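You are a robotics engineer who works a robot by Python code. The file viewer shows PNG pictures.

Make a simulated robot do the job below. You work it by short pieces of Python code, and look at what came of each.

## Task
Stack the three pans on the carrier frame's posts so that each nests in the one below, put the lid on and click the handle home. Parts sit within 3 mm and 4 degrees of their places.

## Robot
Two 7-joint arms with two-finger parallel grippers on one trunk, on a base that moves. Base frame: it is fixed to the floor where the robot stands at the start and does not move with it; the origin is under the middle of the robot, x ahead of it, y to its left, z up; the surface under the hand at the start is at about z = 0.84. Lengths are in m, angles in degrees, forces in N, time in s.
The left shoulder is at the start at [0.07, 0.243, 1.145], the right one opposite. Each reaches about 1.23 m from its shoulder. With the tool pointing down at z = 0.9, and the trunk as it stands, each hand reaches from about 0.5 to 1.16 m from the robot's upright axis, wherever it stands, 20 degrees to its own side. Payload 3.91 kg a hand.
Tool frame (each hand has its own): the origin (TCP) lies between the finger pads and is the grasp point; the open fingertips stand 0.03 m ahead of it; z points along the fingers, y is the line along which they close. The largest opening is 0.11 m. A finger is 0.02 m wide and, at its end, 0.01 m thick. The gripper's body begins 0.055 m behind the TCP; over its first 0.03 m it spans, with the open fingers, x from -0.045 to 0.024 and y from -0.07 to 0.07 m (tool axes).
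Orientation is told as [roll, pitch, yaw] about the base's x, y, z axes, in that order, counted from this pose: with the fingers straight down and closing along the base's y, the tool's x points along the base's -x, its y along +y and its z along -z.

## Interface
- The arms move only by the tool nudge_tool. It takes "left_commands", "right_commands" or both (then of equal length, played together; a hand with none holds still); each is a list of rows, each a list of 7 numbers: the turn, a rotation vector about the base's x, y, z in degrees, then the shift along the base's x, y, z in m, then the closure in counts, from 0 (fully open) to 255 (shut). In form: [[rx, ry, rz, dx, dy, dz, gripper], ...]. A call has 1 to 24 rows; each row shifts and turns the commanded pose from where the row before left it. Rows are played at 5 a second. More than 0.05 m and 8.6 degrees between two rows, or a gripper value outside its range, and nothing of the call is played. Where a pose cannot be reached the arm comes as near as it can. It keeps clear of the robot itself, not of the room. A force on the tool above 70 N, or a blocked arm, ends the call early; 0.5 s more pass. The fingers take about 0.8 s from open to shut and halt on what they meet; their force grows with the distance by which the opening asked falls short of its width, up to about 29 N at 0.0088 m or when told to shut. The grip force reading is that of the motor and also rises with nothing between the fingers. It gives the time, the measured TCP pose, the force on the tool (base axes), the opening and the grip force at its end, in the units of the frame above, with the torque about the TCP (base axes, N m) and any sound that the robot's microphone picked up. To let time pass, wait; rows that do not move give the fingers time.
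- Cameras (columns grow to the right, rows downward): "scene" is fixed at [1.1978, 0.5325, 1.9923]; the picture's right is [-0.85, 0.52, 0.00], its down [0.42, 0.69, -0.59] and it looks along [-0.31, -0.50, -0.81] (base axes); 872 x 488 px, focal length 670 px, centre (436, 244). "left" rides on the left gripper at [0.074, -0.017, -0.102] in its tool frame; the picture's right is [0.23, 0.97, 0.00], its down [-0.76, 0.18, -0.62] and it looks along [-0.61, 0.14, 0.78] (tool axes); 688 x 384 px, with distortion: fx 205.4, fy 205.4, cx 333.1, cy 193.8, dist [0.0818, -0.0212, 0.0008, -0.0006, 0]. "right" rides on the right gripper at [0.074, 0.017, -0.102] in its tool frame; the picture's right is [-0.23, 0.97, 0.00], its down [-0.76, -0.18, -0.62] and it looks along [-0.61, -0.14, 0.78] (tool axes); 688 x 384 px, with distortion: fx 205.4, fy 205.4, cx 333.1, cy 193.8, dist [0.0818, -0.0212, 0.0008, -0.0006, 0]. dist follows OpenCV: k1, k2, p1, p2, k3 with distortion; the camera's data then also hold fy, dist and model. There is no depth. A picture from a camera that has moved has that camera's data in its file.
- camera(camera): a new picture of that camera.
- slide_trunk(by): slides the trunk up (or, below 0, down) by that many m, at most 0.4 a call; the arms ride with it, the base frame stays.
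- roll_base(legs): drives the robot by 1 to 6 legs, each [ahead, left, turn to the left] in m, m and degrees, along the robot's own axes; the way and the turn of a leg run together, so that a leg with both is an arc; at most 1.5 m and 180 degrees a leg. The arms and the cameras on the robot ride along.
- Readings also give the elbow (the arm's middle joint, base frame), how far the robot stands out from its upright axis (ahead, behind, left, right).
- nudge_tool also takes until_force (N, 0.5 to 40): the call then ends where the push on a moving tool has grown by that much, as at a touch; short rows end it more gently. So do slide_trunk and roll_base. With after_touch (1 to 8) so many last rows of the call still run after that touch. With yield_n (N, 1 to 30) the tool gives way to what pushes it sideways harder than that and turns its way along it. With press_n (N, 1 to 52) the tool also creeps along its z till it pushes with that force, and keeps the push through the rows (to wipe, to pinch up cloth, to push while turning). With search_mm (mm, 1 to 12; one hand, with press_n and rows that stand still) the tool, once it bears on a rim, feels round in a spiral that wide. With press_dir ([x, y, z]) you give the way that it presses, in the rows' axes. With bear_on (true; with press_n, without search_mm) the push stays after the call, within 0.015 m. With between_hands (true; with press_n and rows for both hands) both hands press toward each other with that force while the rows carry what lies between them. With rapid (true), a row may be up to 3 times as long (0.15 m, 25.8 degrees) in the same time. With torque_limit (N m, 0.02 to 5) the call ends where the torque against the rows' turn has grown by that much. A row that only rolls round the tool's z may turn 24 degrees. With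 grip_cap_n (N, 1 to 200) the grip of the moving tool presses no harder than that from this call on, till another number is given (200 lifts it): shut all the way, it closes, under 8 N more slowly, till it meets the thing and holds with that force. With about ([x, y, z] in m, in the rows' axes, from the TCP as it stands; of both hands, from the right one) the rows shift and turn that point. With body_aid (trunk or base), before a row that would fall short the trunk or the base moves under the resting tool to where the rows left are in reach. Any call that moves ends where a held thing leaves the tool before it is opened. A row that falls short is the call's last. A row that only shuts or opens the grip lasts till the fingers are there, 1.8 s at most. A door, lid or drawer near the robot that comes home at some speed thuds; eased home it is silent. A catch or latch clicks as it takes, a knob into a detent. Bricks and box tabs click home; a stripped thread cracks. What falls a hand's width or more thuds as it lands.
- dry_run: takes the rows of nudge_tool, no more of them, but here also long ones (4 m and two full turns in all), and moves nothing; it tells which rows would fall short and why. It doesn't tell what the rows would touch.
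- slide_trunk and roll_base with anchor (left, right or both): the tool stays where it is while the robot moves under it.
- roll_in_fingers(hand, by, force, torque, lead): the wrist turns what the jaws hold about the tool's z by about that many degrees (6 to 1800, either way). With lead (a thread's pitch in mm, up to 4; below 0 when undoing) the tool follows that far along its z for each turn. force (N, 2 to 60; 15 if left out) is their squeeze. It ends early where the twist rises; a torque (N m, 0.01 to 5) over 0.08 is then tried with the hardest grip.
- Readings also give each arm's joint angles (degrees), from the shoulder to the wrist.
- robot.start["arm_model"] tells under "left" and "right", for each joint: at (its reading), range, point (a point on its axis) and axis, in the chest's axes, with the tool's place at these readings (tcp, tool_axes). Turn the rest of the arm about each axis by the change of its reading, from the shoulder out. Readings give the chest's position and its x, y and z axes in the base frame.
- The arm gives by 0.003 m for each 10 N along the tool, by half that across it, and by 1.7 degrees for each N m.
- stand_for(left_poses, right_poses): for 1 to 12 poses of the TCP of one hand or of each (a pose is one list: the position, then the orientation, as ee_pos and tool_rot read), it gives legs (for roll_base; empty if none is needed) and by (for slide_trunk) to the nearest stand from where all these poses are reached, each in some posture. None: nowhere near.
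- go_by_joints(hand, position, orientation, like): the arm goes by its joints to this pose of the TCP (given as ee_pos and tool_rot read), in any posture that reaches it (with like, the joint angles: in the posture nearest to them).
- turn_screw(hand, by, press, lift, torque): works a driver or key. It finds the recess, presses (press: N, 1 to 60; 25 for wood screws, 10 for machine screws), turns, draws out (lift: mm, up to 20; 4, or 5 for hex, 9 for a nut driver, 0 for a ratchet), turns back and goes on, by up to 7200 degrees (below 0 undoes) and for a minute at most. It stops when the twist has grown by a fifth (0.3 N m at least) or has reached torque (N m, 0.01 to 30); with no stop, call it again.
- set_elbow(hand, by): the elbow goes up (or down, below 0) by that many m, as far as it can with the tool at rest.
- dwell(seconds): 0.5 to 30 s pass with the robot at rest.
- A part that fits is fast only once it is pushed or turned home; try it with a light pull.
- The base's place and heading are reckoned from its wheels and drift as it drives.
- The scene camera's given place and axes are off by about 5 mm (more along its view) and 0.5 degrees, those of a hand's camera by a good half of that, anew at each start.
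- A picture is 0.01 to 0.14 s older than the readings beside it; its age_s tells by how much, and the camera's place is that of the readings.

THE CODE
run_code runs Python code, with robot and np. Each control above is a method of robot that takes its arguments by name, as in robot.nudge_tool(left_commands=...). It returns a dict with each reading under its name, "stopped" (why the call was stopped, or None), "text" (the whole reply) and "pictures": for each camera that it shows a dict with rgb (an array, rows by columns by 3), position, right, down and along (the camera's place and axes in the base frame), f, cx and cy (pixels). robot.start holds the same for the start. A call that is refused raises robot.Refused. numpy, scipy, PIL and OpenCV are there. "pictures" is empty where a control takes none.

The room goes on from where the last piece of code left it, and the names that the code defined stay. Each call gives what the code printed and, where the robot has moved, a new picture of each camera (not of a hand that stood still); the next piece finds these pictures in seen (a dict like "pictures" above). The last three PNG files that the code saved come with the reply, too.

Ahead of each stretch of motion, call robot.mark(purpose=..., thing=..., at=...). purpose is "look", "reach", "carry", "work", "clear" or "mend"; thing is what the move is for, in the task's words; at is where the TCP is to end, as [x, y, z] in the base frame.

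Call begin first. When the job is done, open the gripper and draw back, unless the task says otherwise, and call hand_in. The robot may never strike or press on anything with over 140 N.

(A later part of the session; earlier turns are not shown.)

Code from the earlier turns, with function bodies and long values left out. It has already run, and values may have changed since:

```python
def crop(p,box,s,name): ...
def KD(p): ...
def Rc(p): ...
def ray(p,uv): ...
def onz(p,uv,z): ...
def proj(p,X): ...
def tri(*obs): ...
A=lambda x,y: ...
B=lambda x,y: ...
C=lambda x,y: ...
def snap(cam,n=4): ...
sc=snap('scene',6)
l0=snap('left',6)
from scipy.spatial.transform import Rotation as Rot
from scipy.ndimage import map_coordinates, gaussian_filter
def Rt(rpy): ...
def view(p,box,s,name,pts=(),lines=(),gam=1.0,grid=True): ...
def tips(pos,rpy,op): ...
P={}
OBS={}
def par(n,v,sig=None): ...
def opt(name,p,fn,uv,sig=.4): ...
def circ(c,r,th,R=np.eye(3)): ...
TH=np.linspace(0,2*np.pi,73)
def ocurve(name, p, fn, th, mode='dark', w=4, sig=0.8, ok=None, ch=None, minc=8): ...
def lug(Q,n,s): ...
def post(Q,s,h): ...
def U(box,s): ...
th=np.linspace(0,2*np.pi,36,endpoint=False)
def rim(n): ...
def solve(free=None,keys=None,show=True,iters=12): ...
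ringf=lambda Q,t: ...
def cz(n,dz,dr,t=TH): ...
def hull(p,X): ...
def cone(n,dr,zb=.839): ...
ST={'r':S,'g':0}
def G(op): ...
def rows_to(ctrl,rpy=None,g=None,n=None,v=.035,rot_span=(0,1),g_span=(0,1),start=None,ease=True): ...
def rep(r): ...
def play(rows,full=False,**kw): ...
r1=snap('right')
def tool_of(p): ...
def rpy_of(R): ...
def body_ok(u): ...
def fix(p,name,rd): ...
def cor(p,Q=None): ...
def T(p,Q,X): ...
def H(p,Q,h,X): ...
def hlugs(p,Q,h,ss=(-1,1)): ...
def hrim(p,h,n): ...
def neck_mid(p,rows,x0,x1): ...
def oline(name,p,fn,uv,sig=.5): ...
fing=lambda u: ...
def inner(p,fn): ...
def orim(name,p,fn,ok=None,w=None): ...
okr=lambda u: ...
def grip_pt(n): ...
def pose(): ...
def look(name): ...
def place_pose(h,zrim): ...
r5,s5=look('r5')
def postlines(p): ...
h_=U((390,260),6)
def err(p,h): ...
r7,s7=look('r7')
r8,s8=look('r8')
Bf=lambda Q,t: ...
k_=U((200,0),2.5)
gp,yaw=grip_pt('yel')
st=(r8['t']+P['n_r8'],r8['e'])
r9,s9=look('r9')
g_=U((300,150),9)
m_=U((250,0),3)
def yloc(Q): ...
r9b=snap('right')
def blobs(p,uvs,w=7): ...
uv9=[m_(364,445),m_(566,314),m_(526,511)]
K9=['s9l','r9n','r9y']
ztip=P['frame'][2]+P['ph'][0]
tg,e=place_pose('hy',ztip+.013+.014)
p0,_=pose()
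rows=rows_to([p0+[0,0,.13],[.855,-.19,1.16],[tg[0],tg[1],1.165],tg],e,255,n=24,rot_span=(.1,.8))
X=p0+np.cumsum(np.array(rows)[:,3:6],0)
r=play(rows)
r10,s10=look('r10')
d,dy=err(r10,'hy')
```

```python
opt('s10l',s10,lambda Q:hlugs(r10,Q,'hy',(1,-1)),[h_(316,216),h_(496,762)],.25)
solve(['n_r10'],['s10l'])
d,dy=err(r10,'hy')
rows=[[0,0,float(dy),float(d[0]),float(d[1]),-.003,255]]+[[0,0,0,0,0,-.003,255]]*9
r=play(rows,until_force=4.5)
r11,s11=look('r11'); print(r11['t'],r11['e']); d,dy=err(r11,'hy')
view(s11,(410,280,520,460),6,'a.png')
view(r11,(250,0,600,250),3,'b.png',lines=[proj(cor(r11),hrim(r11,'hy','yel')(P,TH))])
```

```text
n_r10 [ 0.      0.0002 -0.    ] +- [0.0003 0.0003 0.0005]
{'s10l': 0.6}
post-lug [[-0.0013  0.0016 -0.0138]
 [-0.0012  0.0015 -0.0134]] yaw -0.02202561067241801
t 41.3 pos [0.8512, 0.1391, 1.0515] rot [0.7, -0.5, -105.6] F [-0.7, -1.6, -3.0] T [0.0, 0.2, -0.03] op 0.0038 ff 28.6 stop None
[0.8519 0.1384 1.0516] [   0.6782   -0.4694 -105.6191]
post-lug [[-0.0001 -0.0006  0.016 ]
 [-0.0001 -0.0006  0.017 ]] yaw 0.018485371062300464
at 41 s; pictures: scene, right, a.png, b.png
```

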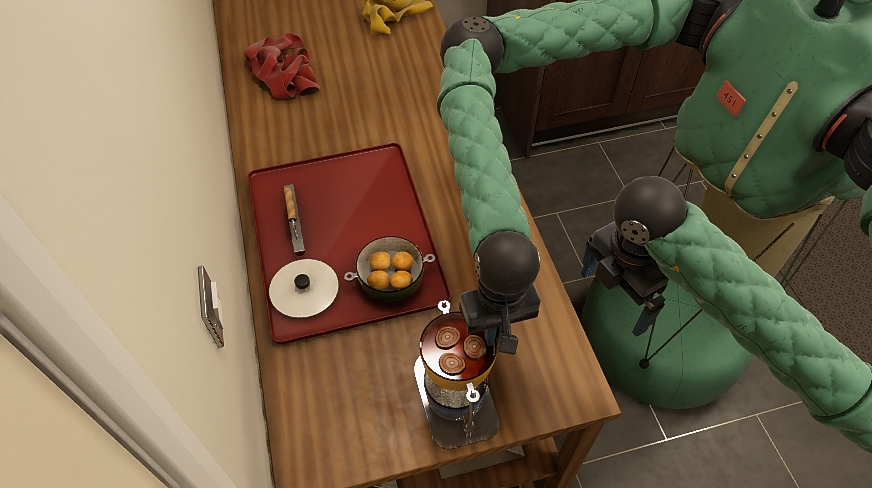

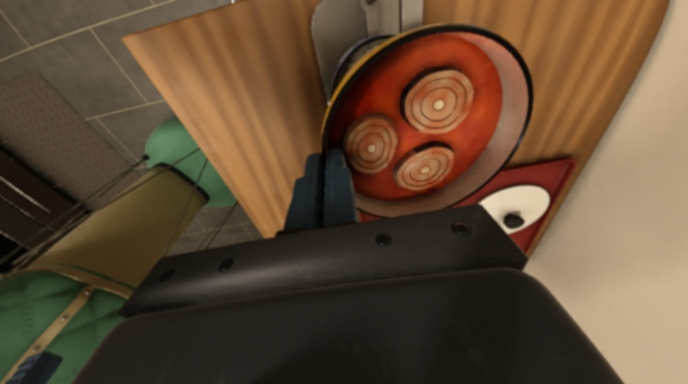

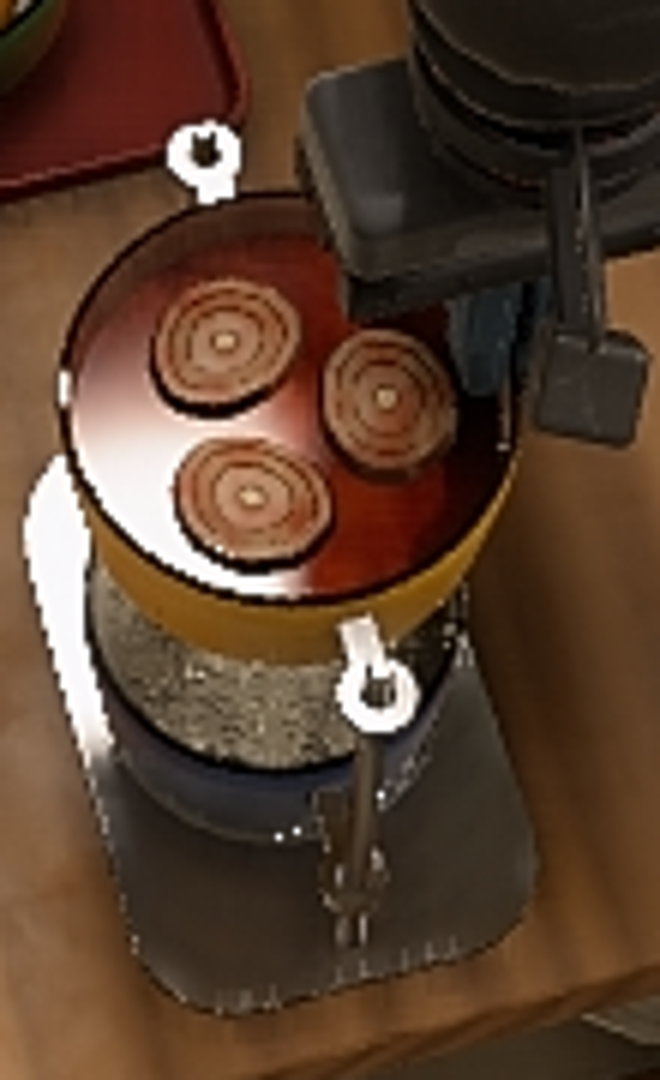

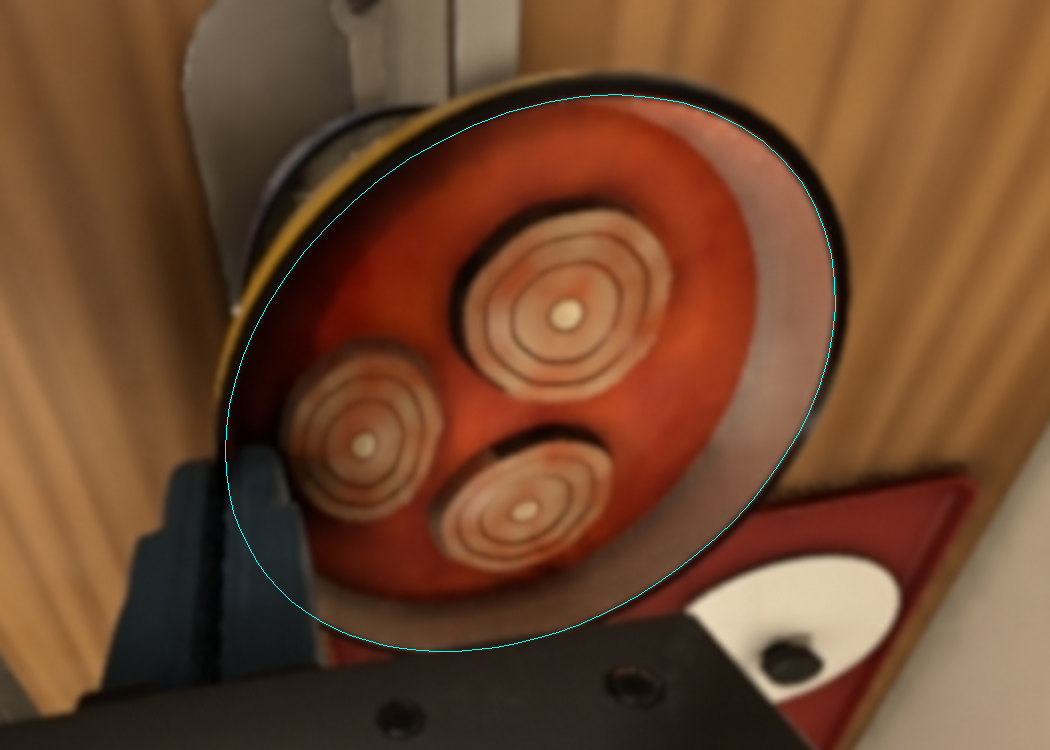

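```python
rows=[[0.15,0,0,0,-.0006,-.005,255]]+[[0,0,0,0,0,-.0125,255]]*5+[[0,0,0,0,0,-.002,255]]*13
r=play(rows,until_force=6)
r12,s12=look('r12'); print(r12['t'],r12['e'],H(r12,P,'hy',[0,0,0])); err(r12,'hy'); l12=snap('left')
view(s12,(410,280,520,460),6,'a.png')
view(r12,(250,0,600,250),3,'b.png',lines=[proj(cor(r12),hrim(r12,'hy','yel')(P,TH))])
view(l12,(200,110,360,240),7,'c.png',gam=.6)
```

```text
t 46.1 pos [0.8524, 0.1369, 0.973] rot [0.7, -0.2, -105.5] F [-0.4, -0.5, -2.6] T [0.1, 0.2, 0.0] op 0.0038 ff 28.9 stop stopped in row 14 (right hand): the force on the tool changed by as much as was asked; the commanded pose now lies on the row's line, as far along as the tool got
[0.8528 0.1372 0.973 ] [   0.7281   -0.2242 -105.5158] [[0.9104 0.1203 0.9517]]
post-lug [[-0.0013  0.0003  0.0949]
 [-0.001   0.0003  0.0952]] yaw -0.08495484914439073
at 46 s; pictures: scene, right, a.png, b.png, c.png
```

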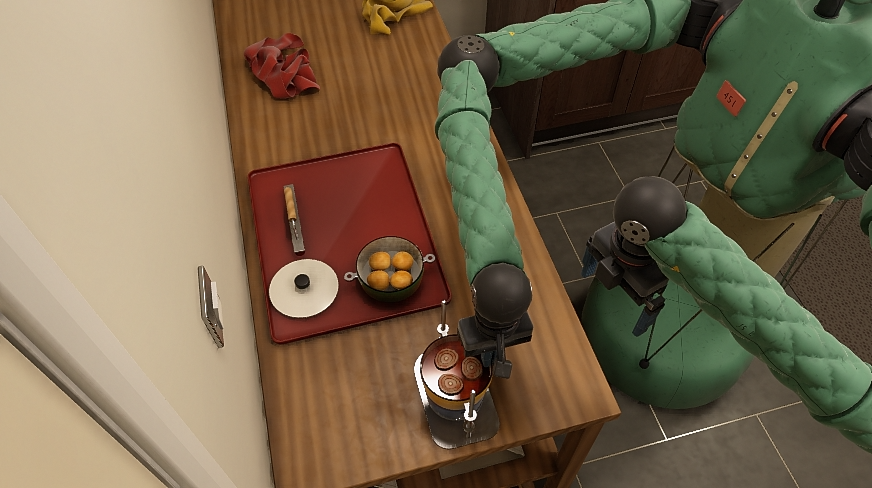

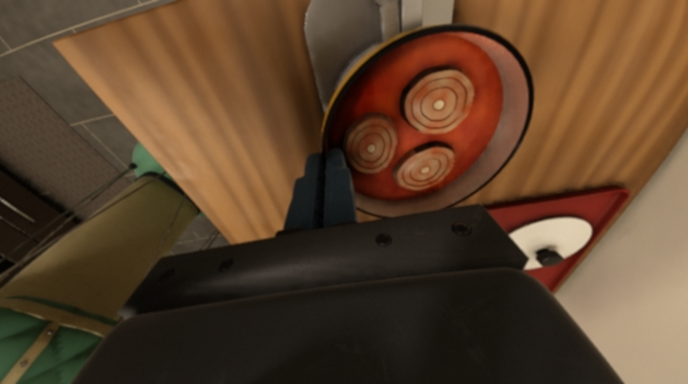

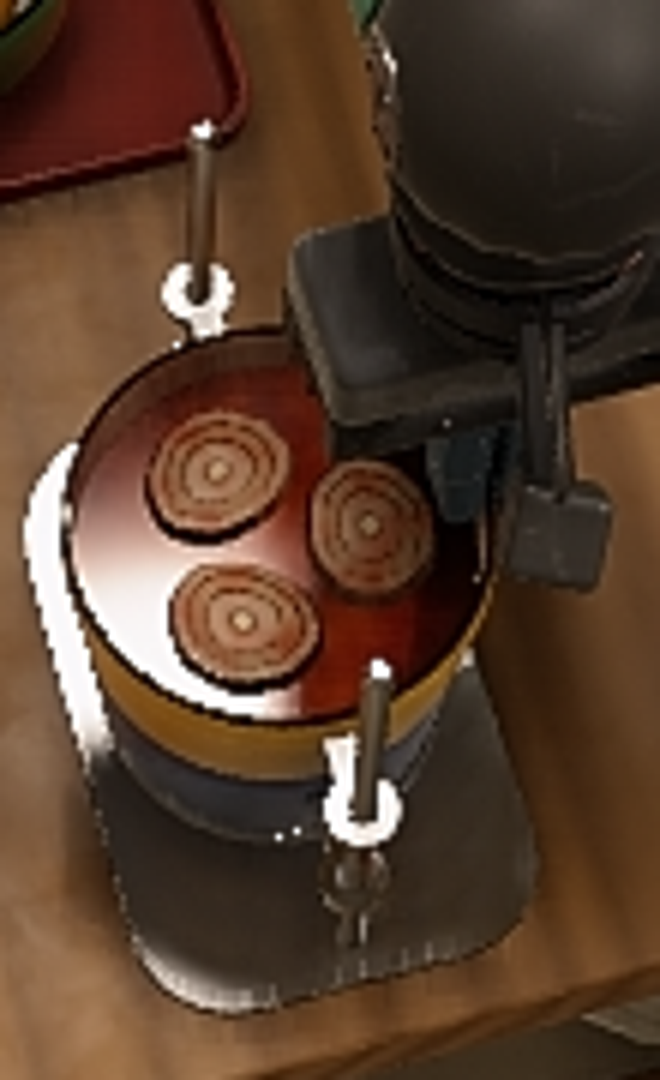

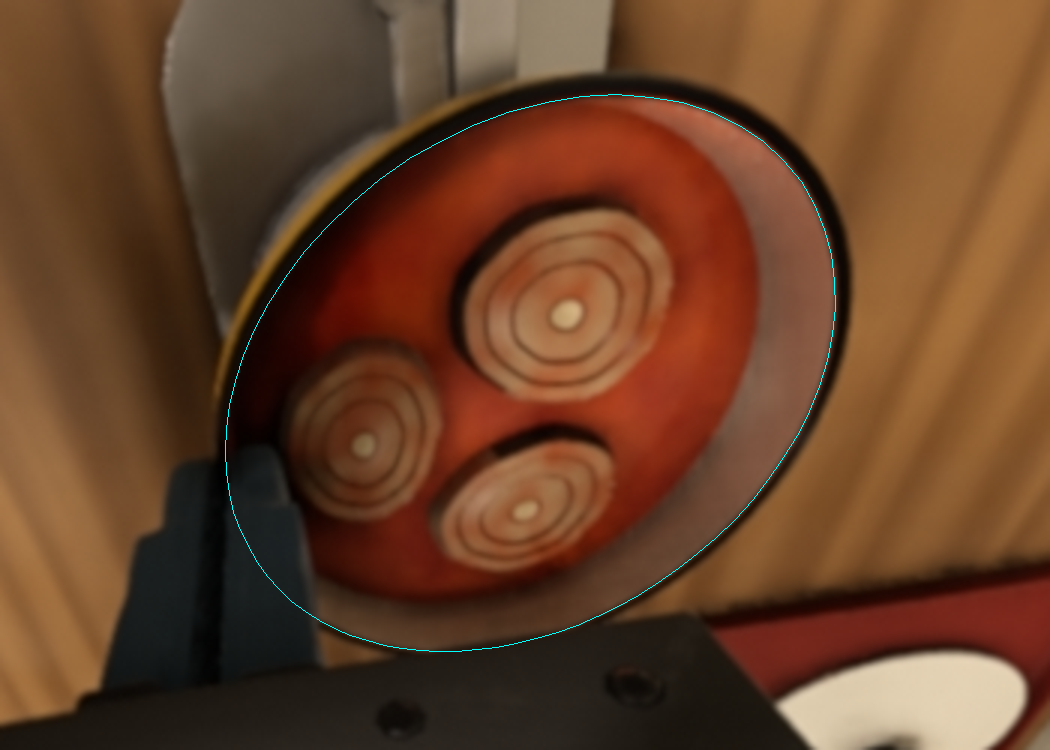

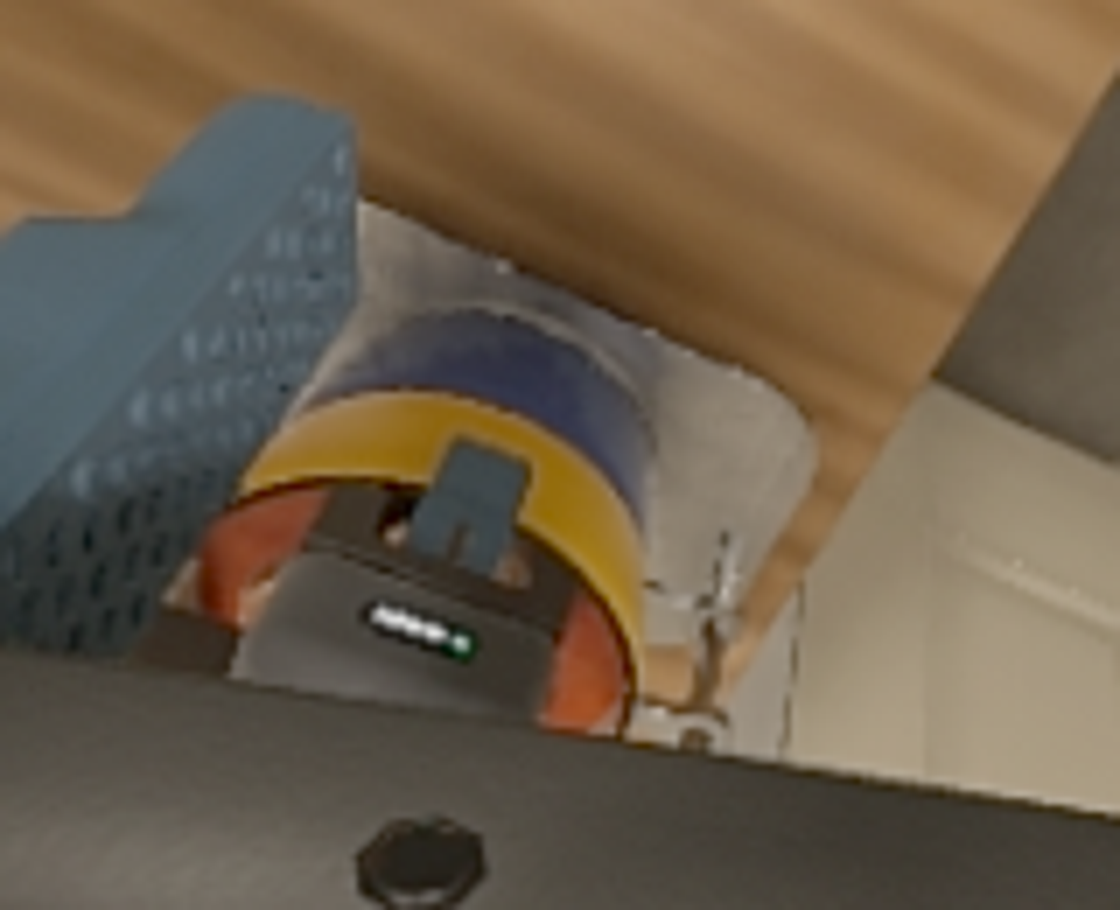

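```python
robot.mark(purpose='work',thing='yellow pan',at=[.8516,.1375,.969])
r=play([[0,0,0,-.0012,.0003,0,255],[0,0,0,0,0,-.002,255],[0,0,0,0,0,-.002,255],[0,0,0,0,0,0,255],[0,0,0,0,0,0,255],[0,0,0,0,0,0,255]])
r13,s13=look('r13'); print(r13['t'],r13['e'],H(r13,P,'hy',[0,0,0])); err(r13,'hy'); l13=snap('left')
view(r13,(250,0,600,250),3,'b.png',lines=[proj(cor(r13),hrim(r13,'hy','yel')(P,TH))])
view(l13,(200,110,360,240),7,'c.png',gam=.6)
```

```text
t 47.3 pos [0.8505, 0.1388, 0.9743] rot [0.7, -0.2, -105.5] F [-2.1, -1.9, 5.0] T [0.12, 0.22, -0.04] op 0.0038 ff 29.3 stop None
[0.8512 0.1381 0.9736] [   0.7218   -0.1685 -105.5022] [[0.9087 0.1212 0.9524]]
post-lug [[ 0.0004 -0.0005  0.0943]
 [ 0.0007 -0.0006  0.0945]] yaw -0.09855808168785687
at 47 s; pictures: scene, b.png, c.png
```

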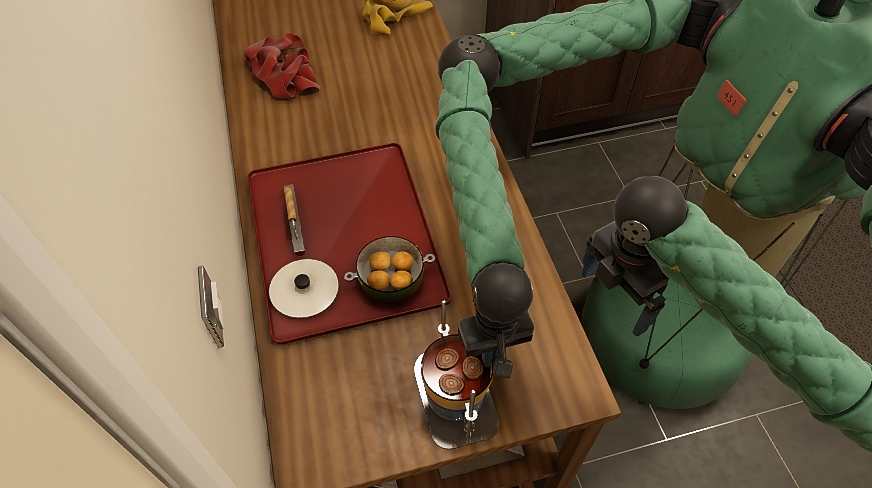

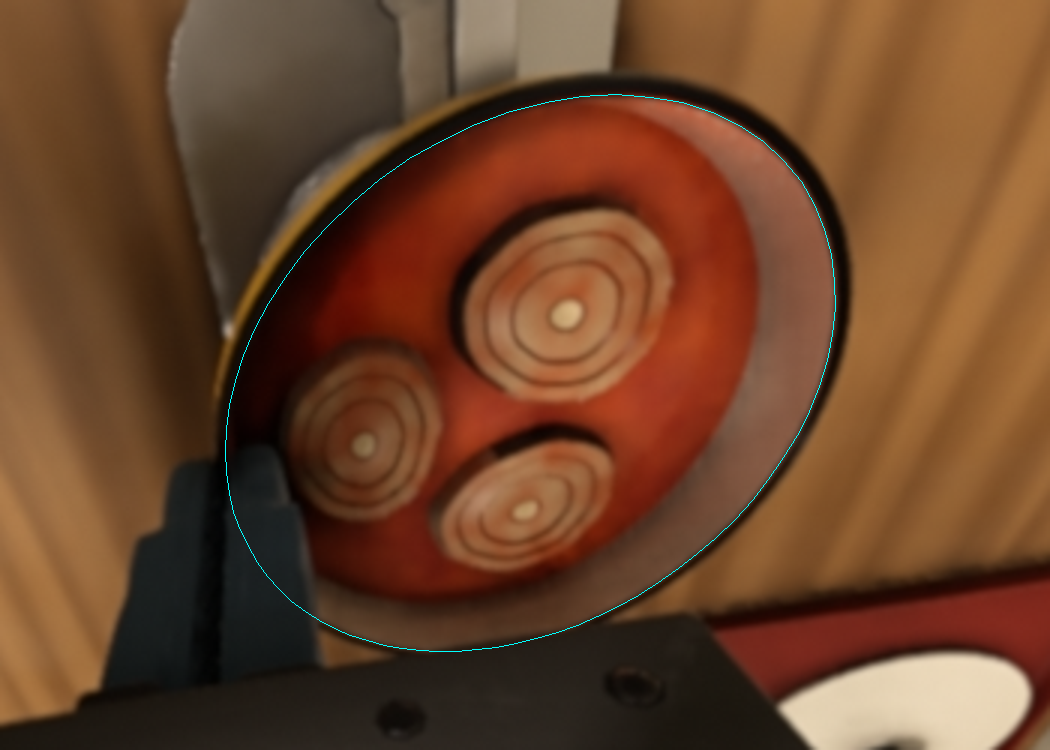

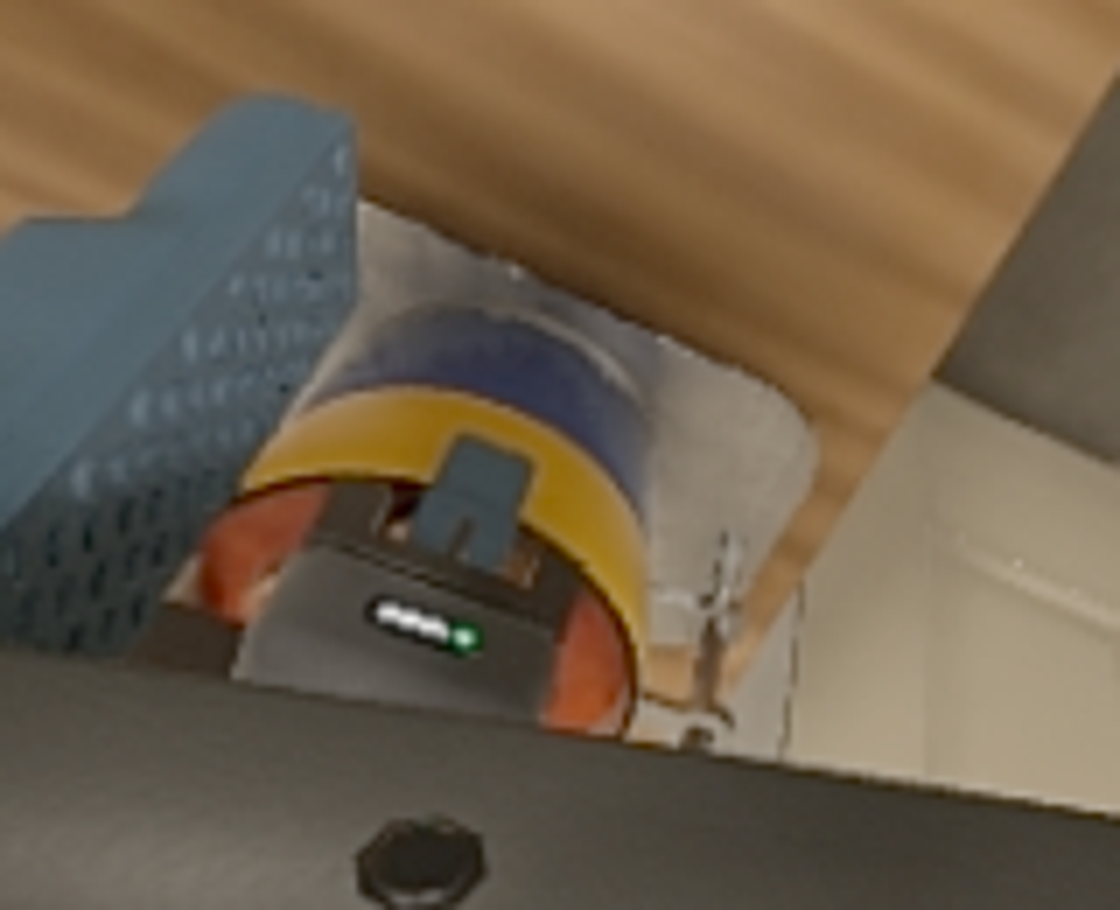

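```python
# table height from wood grain: match r0/r1/r8 and r5/r7/l0 on a plane
def ortho(p,z,xs,ys):
    X,Y=np.meshgrid(xs,ys); u=proj(cor(p),np.c_[X.ravel(),Y.ravel(),np.full(X.size,z)])
    g=np.log(p['rgb'].astype(float).mean(2)+5); o=map_coordinates(g,[u[:,1],u[:,0]],order=1,mode='nearest').reshape(X.shape)
    return gaussian_filter(o,2)-gaussian_filter(o,8)
def bestz(pa,pb,xs,ys):
    zs=np.arange(.828,.85,.001); c=[np.corrcoef(ortho(pa,z,xs,ys)[8:-8,8:-8].ravel(),ortho(pb,z,xs,ys)[8:-8,8:-8].ravel())[0,1] for z in zs]
    return round(zs[np.argmax(c)],4),round(max(c),2)
xs=np.arange(.70,.81,.001);ys=np.arange(0.03,.17,.001)
for nm,pa,pb in[('r7 l0',r7,l0),('r7 sc',r7,sc),('r13 l0',r13,l0),('r5 r7',r5,r7),('l0 sc',l0,sc)]: print(nm,bestz(pa,pb,xs,ys))
xs=np.arange(1.0,1.12,.001);ys=np.arange(0.0,.12,.001)
for nm,pa,pb in[('r7 sc',r7,sc)]: print(nm,bestz(pa,pb,np.arange(1.03,1.13,.001),ys))
print('plate edge', [onz(cor(r7),(292.5,25),z)[:2] for z in(.838,.843)],[onz(cor(r5),(310,23),z)[:2] for z in(.838,.843)])
par('sh',[.057,.049])
def shf(Q,t): return circ(Q['yel'][:3]-[0,0,Q['sh'][1]],Q['sh'][0],t)
def shh(p): return lambda Q,t:H(p,Q,'hy',circ([0,0,-Q['sh'][1]],Q['sh'][0],t))
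view(s9,(310,165,400,245),9,'a.png',lines=[proj(cor(s9),shh(r9)(P,TH))],gam=.7)
view(l0,(0,70,90,170),9,'b.png',lines=[proj(cor(l0),shf(P,TH))],gam=.7)
view(r1,(440,0,600,170),6,'c.png',lines=[proj(cor(r1),shf(P,TH[36:]))],gam=.5)
```

```text
r7 l0 (np.float64(0.837), np.float64(0.16))
r7 sc (np.float64(0.839), np.float64(0.15))
r13 l0 (np.float64(0.836), np.float64(0.37))
r5 r7 (np.float64(0.828), np.float64(0.26))
l0 sc (np.float64(0.837), np.float64(0.98))
r7 sc (np.float64(0.834), np.float64(0.86))
plate edge [array([0.8717, 0.2096]), array([0.8723, 0.2093])] [array([0.8722, 0.2114]), array([0.8725, 0.2112])]
at 47 s; pictures: a.png, b.png, c.png
```

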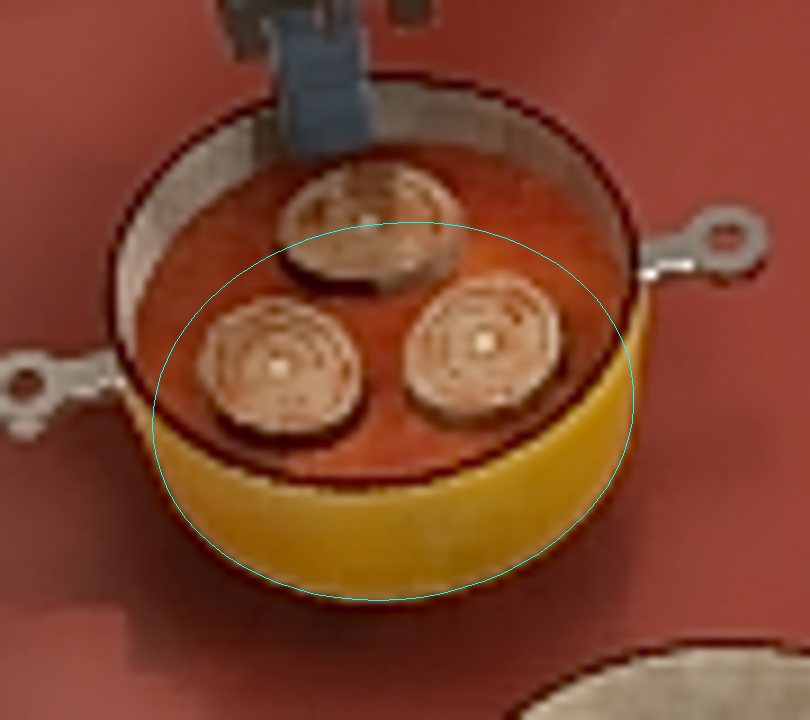

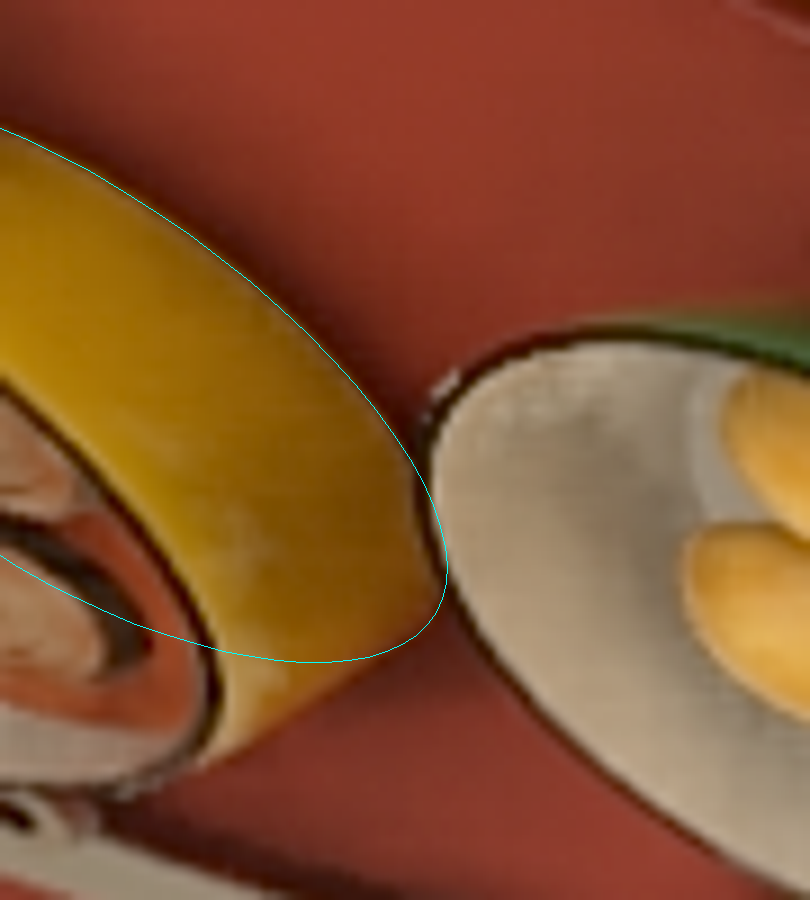

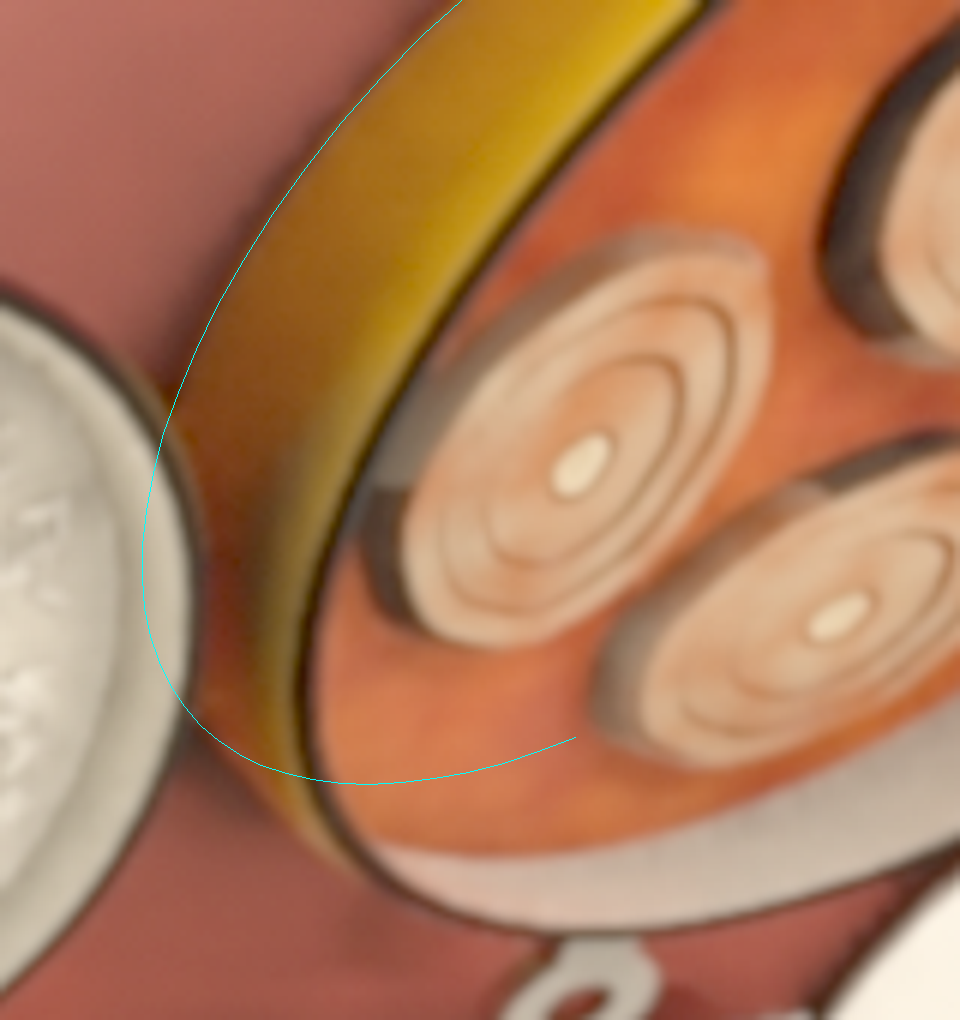

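```python
p0,e0=pose()
robot.mark(purpose='clear',thing='yellow pan',at=[float(p0[0]),float(p0[1]),1.01])
r=play([[0,0,0,0,0,.002,G(.016)]])
gp,yaw=grip_pt('green'); print(gp,yaw)
p0,e0=pose()
rows=rows_to([p0+[0,0,.095],[.83,.06,1.105],[gp[0],gp[1],1.08],gp+[0,0,.045]],[0,0,yaw],G(.016),n=22,rot_span=(.2,.9))
X=p0+np.cumsum(np.array(rows)[:,3:6],0); print(X[:11])
assert all(x[2]>1.065 for x in X if -.03<x[1]<.095)
robot.mark(purpose='reach',thing='green pan',at=list(gp+[0,0,.02]))
r=play(rows)
r14,s14=look('r14'); l14=snap('left'); print(r14['t'],r14['e'])
view(r14,(200,0,688,250),2.5,'a.png',lines=[proj(cor(r14),rim(n)(P,TH)) for n in('green',)],pts=proj(cor(r14),[lug(P,n,s) for n in('green',) for s in(1,-1,-.85)]))
par('Y',[*P['frame'][:2],.951])
Yf=lambda Q,t:circ(Q['Y'],Q['yel'][3],t)
view(s14,(410,280,520,460),6,'b.png',lines=[proj(cor(s14),Yf(P,TH))]+postlines(s14))
view(l14,(200,110,360,240),7,'c.png',lines=[proj(cor(l14),Yf(P,TH))])
```

```text
t 48.1 pos [0.8517, 0.1386, 0.9719] rot [0.6, -0.2, -105.5] F [0.0, 0.3, 0.6] T [0.01, 0.03, -0.01] op 0.0156 ff 0.1 stop None
[ 0.8695 -0.2256  0.8912] -15.936006221503755
[[ 0.8512  0.1379  0.9749]
 [ 0.8512  0.1378  0.984 ]
 [ 0.851   0.137   0.9991]
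 [ 0.8504  0.1347  1.0201]
 [ 0.8487  0.1286  1.0466]
 [ 0.8444  0.1129  1.0753]
 [ 0.8381  0.0848  1.091 ]
 [ 0.837   0.052   1.0961]
 [ 0.8385  0.0188  1.0974]
 [ 0.8414 -0.0143  1.0969]
 [ 0.8451 -0.0473  1.0952]]
t 53.5 pos [0.8693, -0.2253, 0.9357] rot [0.1, 0.1, -15.7] F [0.5, -0.9, -0.7] T [-0.02, 0.0, 0.0] op 0.0156 ff 0.1 stop None
[ 0.8698 -0.2257  0.9355] [  0.0928   0.0924 -15.7326]
at 54 s; pictures: scene, right, a.png, b.png, c.png
```

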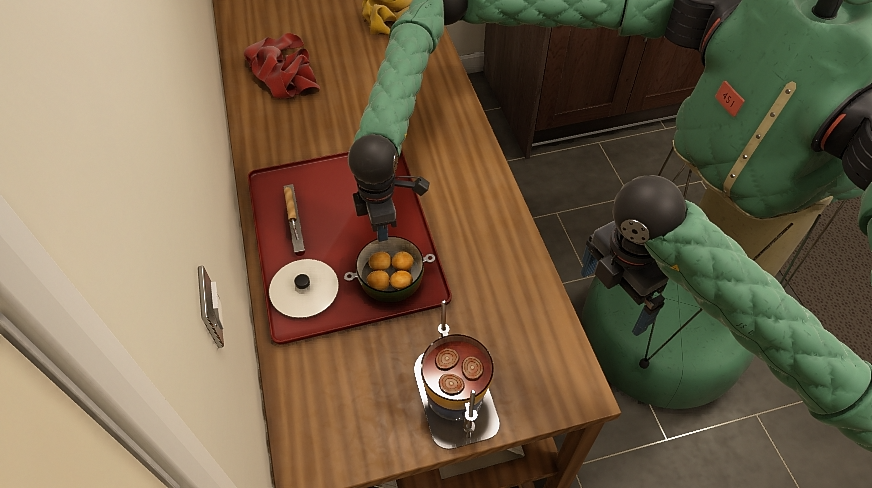

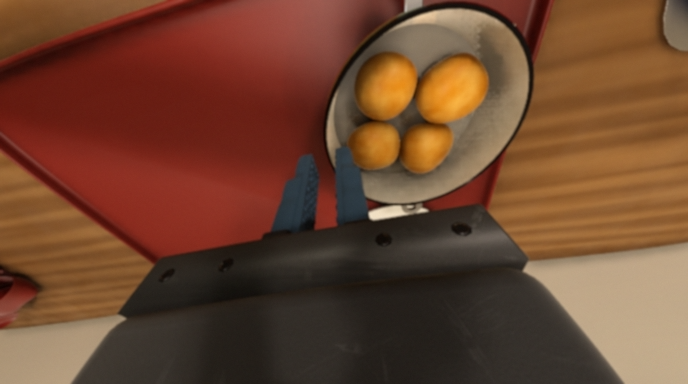

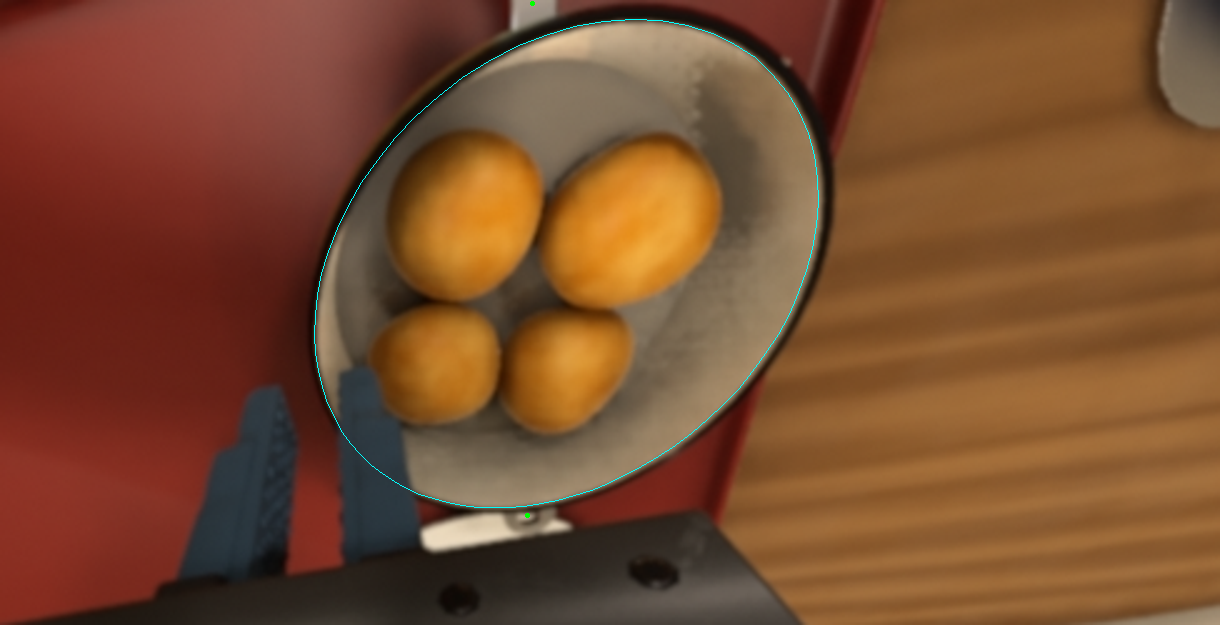

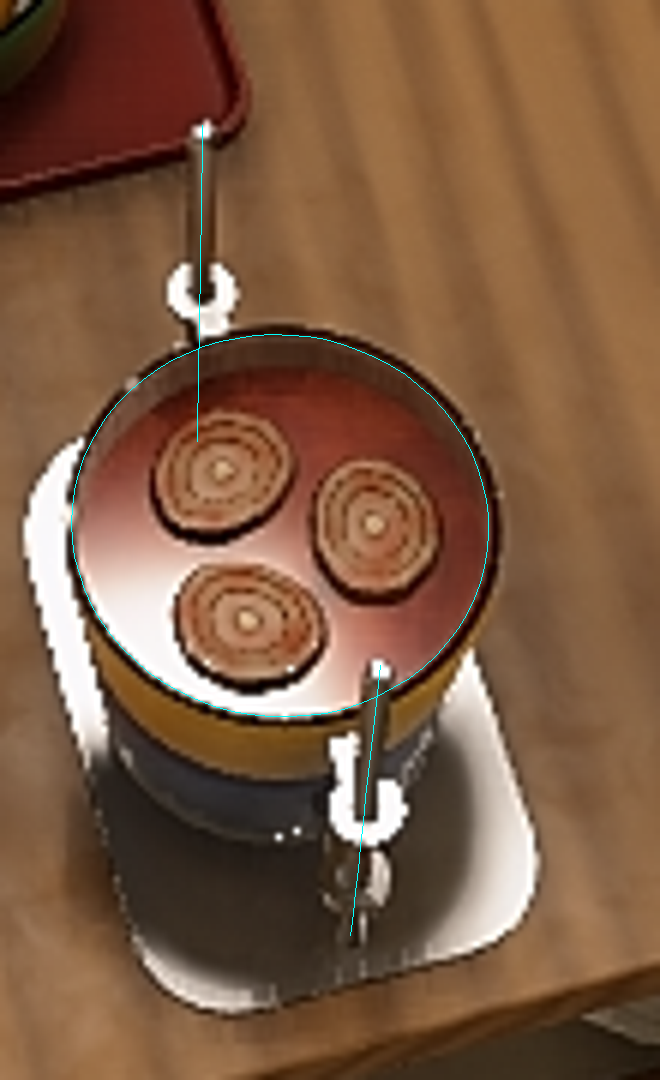

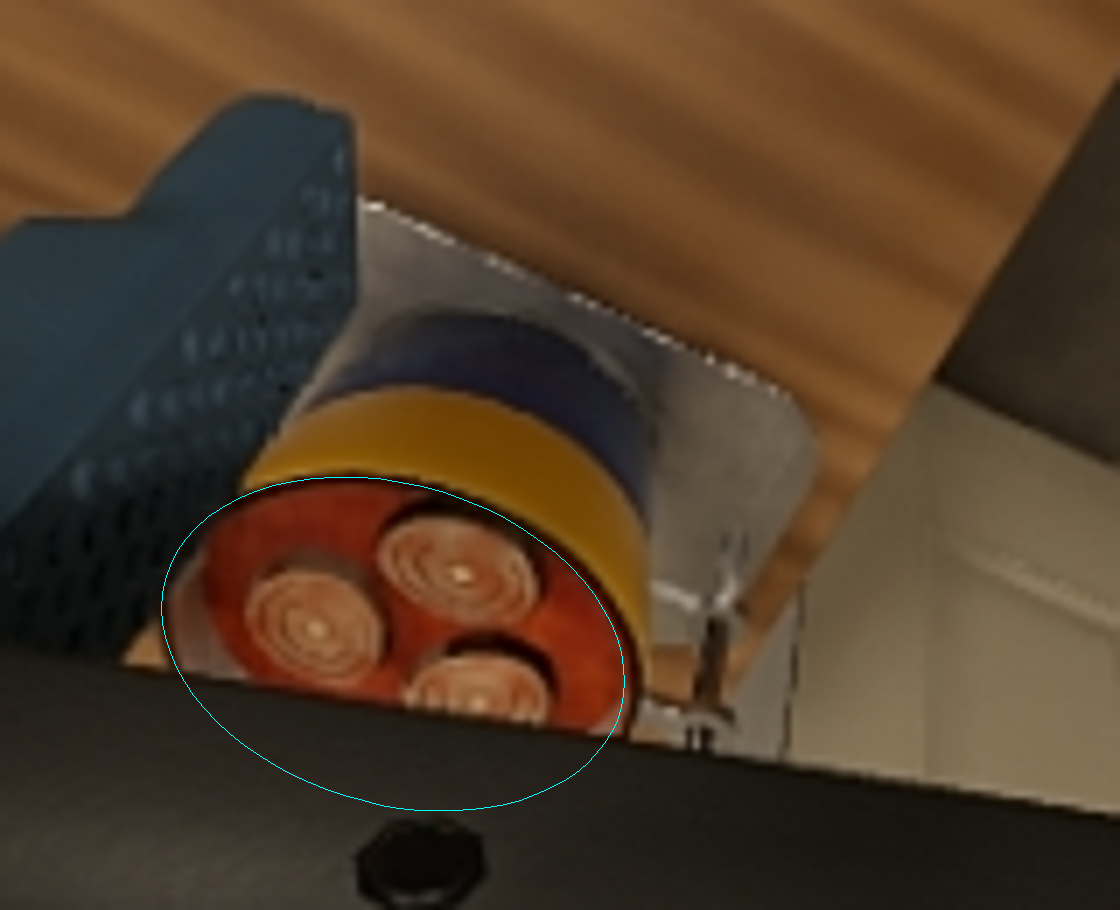

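```python
orim('rim r14',r14,rim('green'),ok=lambda u:not(330<u[0]<372 and u[1]>142))
oline('r14n',r14,lambda Q:[lug(Q,'green',-.7),lug(Q,'green',-.9)],neck_mid(r14,[3],395,432))
solve(['green','n_r14'],[k for k in OBS if 'green' in k]+['sg','rg','lg','r8l','rim r14','r14n'])
gp,yaw=grip_pt('green'); st=(r14['t']+P['n_r14'],r14['e']); print(gp,yaw,st)
d=gp+[0,0,.016]-st[0]
rows=[[0,0,float(yaw-st[1][2]),float(d[0]),float(d[1]),float(d[2]+.022),G(.016)]]+[[0,0,0,0,0,dz,G(.016)] for dz in(-.005,-.005,-.004,-.002,-.002,-.002,-.002)]
r=play(rows,until_force=4)
if r['right_ee_pos'][2]<gp[2]+.0225:
    r=play([[0,0,0,0,0,0,255]])
    robot.mark(purpose='carry',thing='green pan',at=[.845,.139,1.016])
    r=play([[0,0,0,0,0,dz,255] for dz in(.002,.006,.009,.009,.004)])
r15,s15=look('r15'); print(r15['t'],r15['e']); l15=snap('left')
view(r15,(250,0,600,250),3,'a.png'); view(s15,(335,200,445,310),9,'b.png'); view(l15,(0,80,170,220),6,'c.png',gam=.6)
```

```text
green [ 0.8877 -0.1618  0.8912  0.0652 -0.2771] +- [0.0001 0.0001 0.0002 0.0001 0.0027]
n_r14 [-0.0005 -0.0004 -0.0005] +- [0.0002 0.0002 0.0003]
{'rim sgreen': 0.2, 'rim rgreen': 0.9, 'rim lgreen': 0.4, 'sg': 0.8, 'rg': 0.5, 'lg': 0.6, 'r8l': 1.0, 'rim r14': 0.3, 'r14n': 0.4}
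[ 0.8695 -0.2256  0.8912] -15.87904951043748 (array([ 0.8693, -0.2261,  0.935 ]), array([  0.0928,   0.0924, -15.7326]))
t 55.8 pos [0.8696, -0.2264, 0.9117] rot [0.1, 0.0, -15.7] F [0.5, 0.7, 2.2] T [0.02, -0.03, -0.01] op 0.0157 ff 0.5 stop stopped in row 8 (right hand): the force on the tool changed by as much as was asked; the commanded pose now lies on the row's line, as far along as the tool got
t 56.4 pos [0.8695, -0.2253, 0.9114] rot [0.1, 0.1, -15.6] F [-0.6, -0.9, 2.4] T [-0.06, -0.01, 0.09] op 0.0032 ff 29.5 stop None
t 57.7 pos [0.8695, -0.2239, 0.9411] rot [-0.3, 0.1, -15.8] F [-0.3, 0.8, -3.2] T [-0.19, 0.07, 0.0] op 0.0032 ff 28.4 stop None
[ 0.8694 -0.2238  0.9411] [ -0.3171   0.1026 -15.7649]
at 58 s; pictures: scene, right, a.png, b.png, c.png
```

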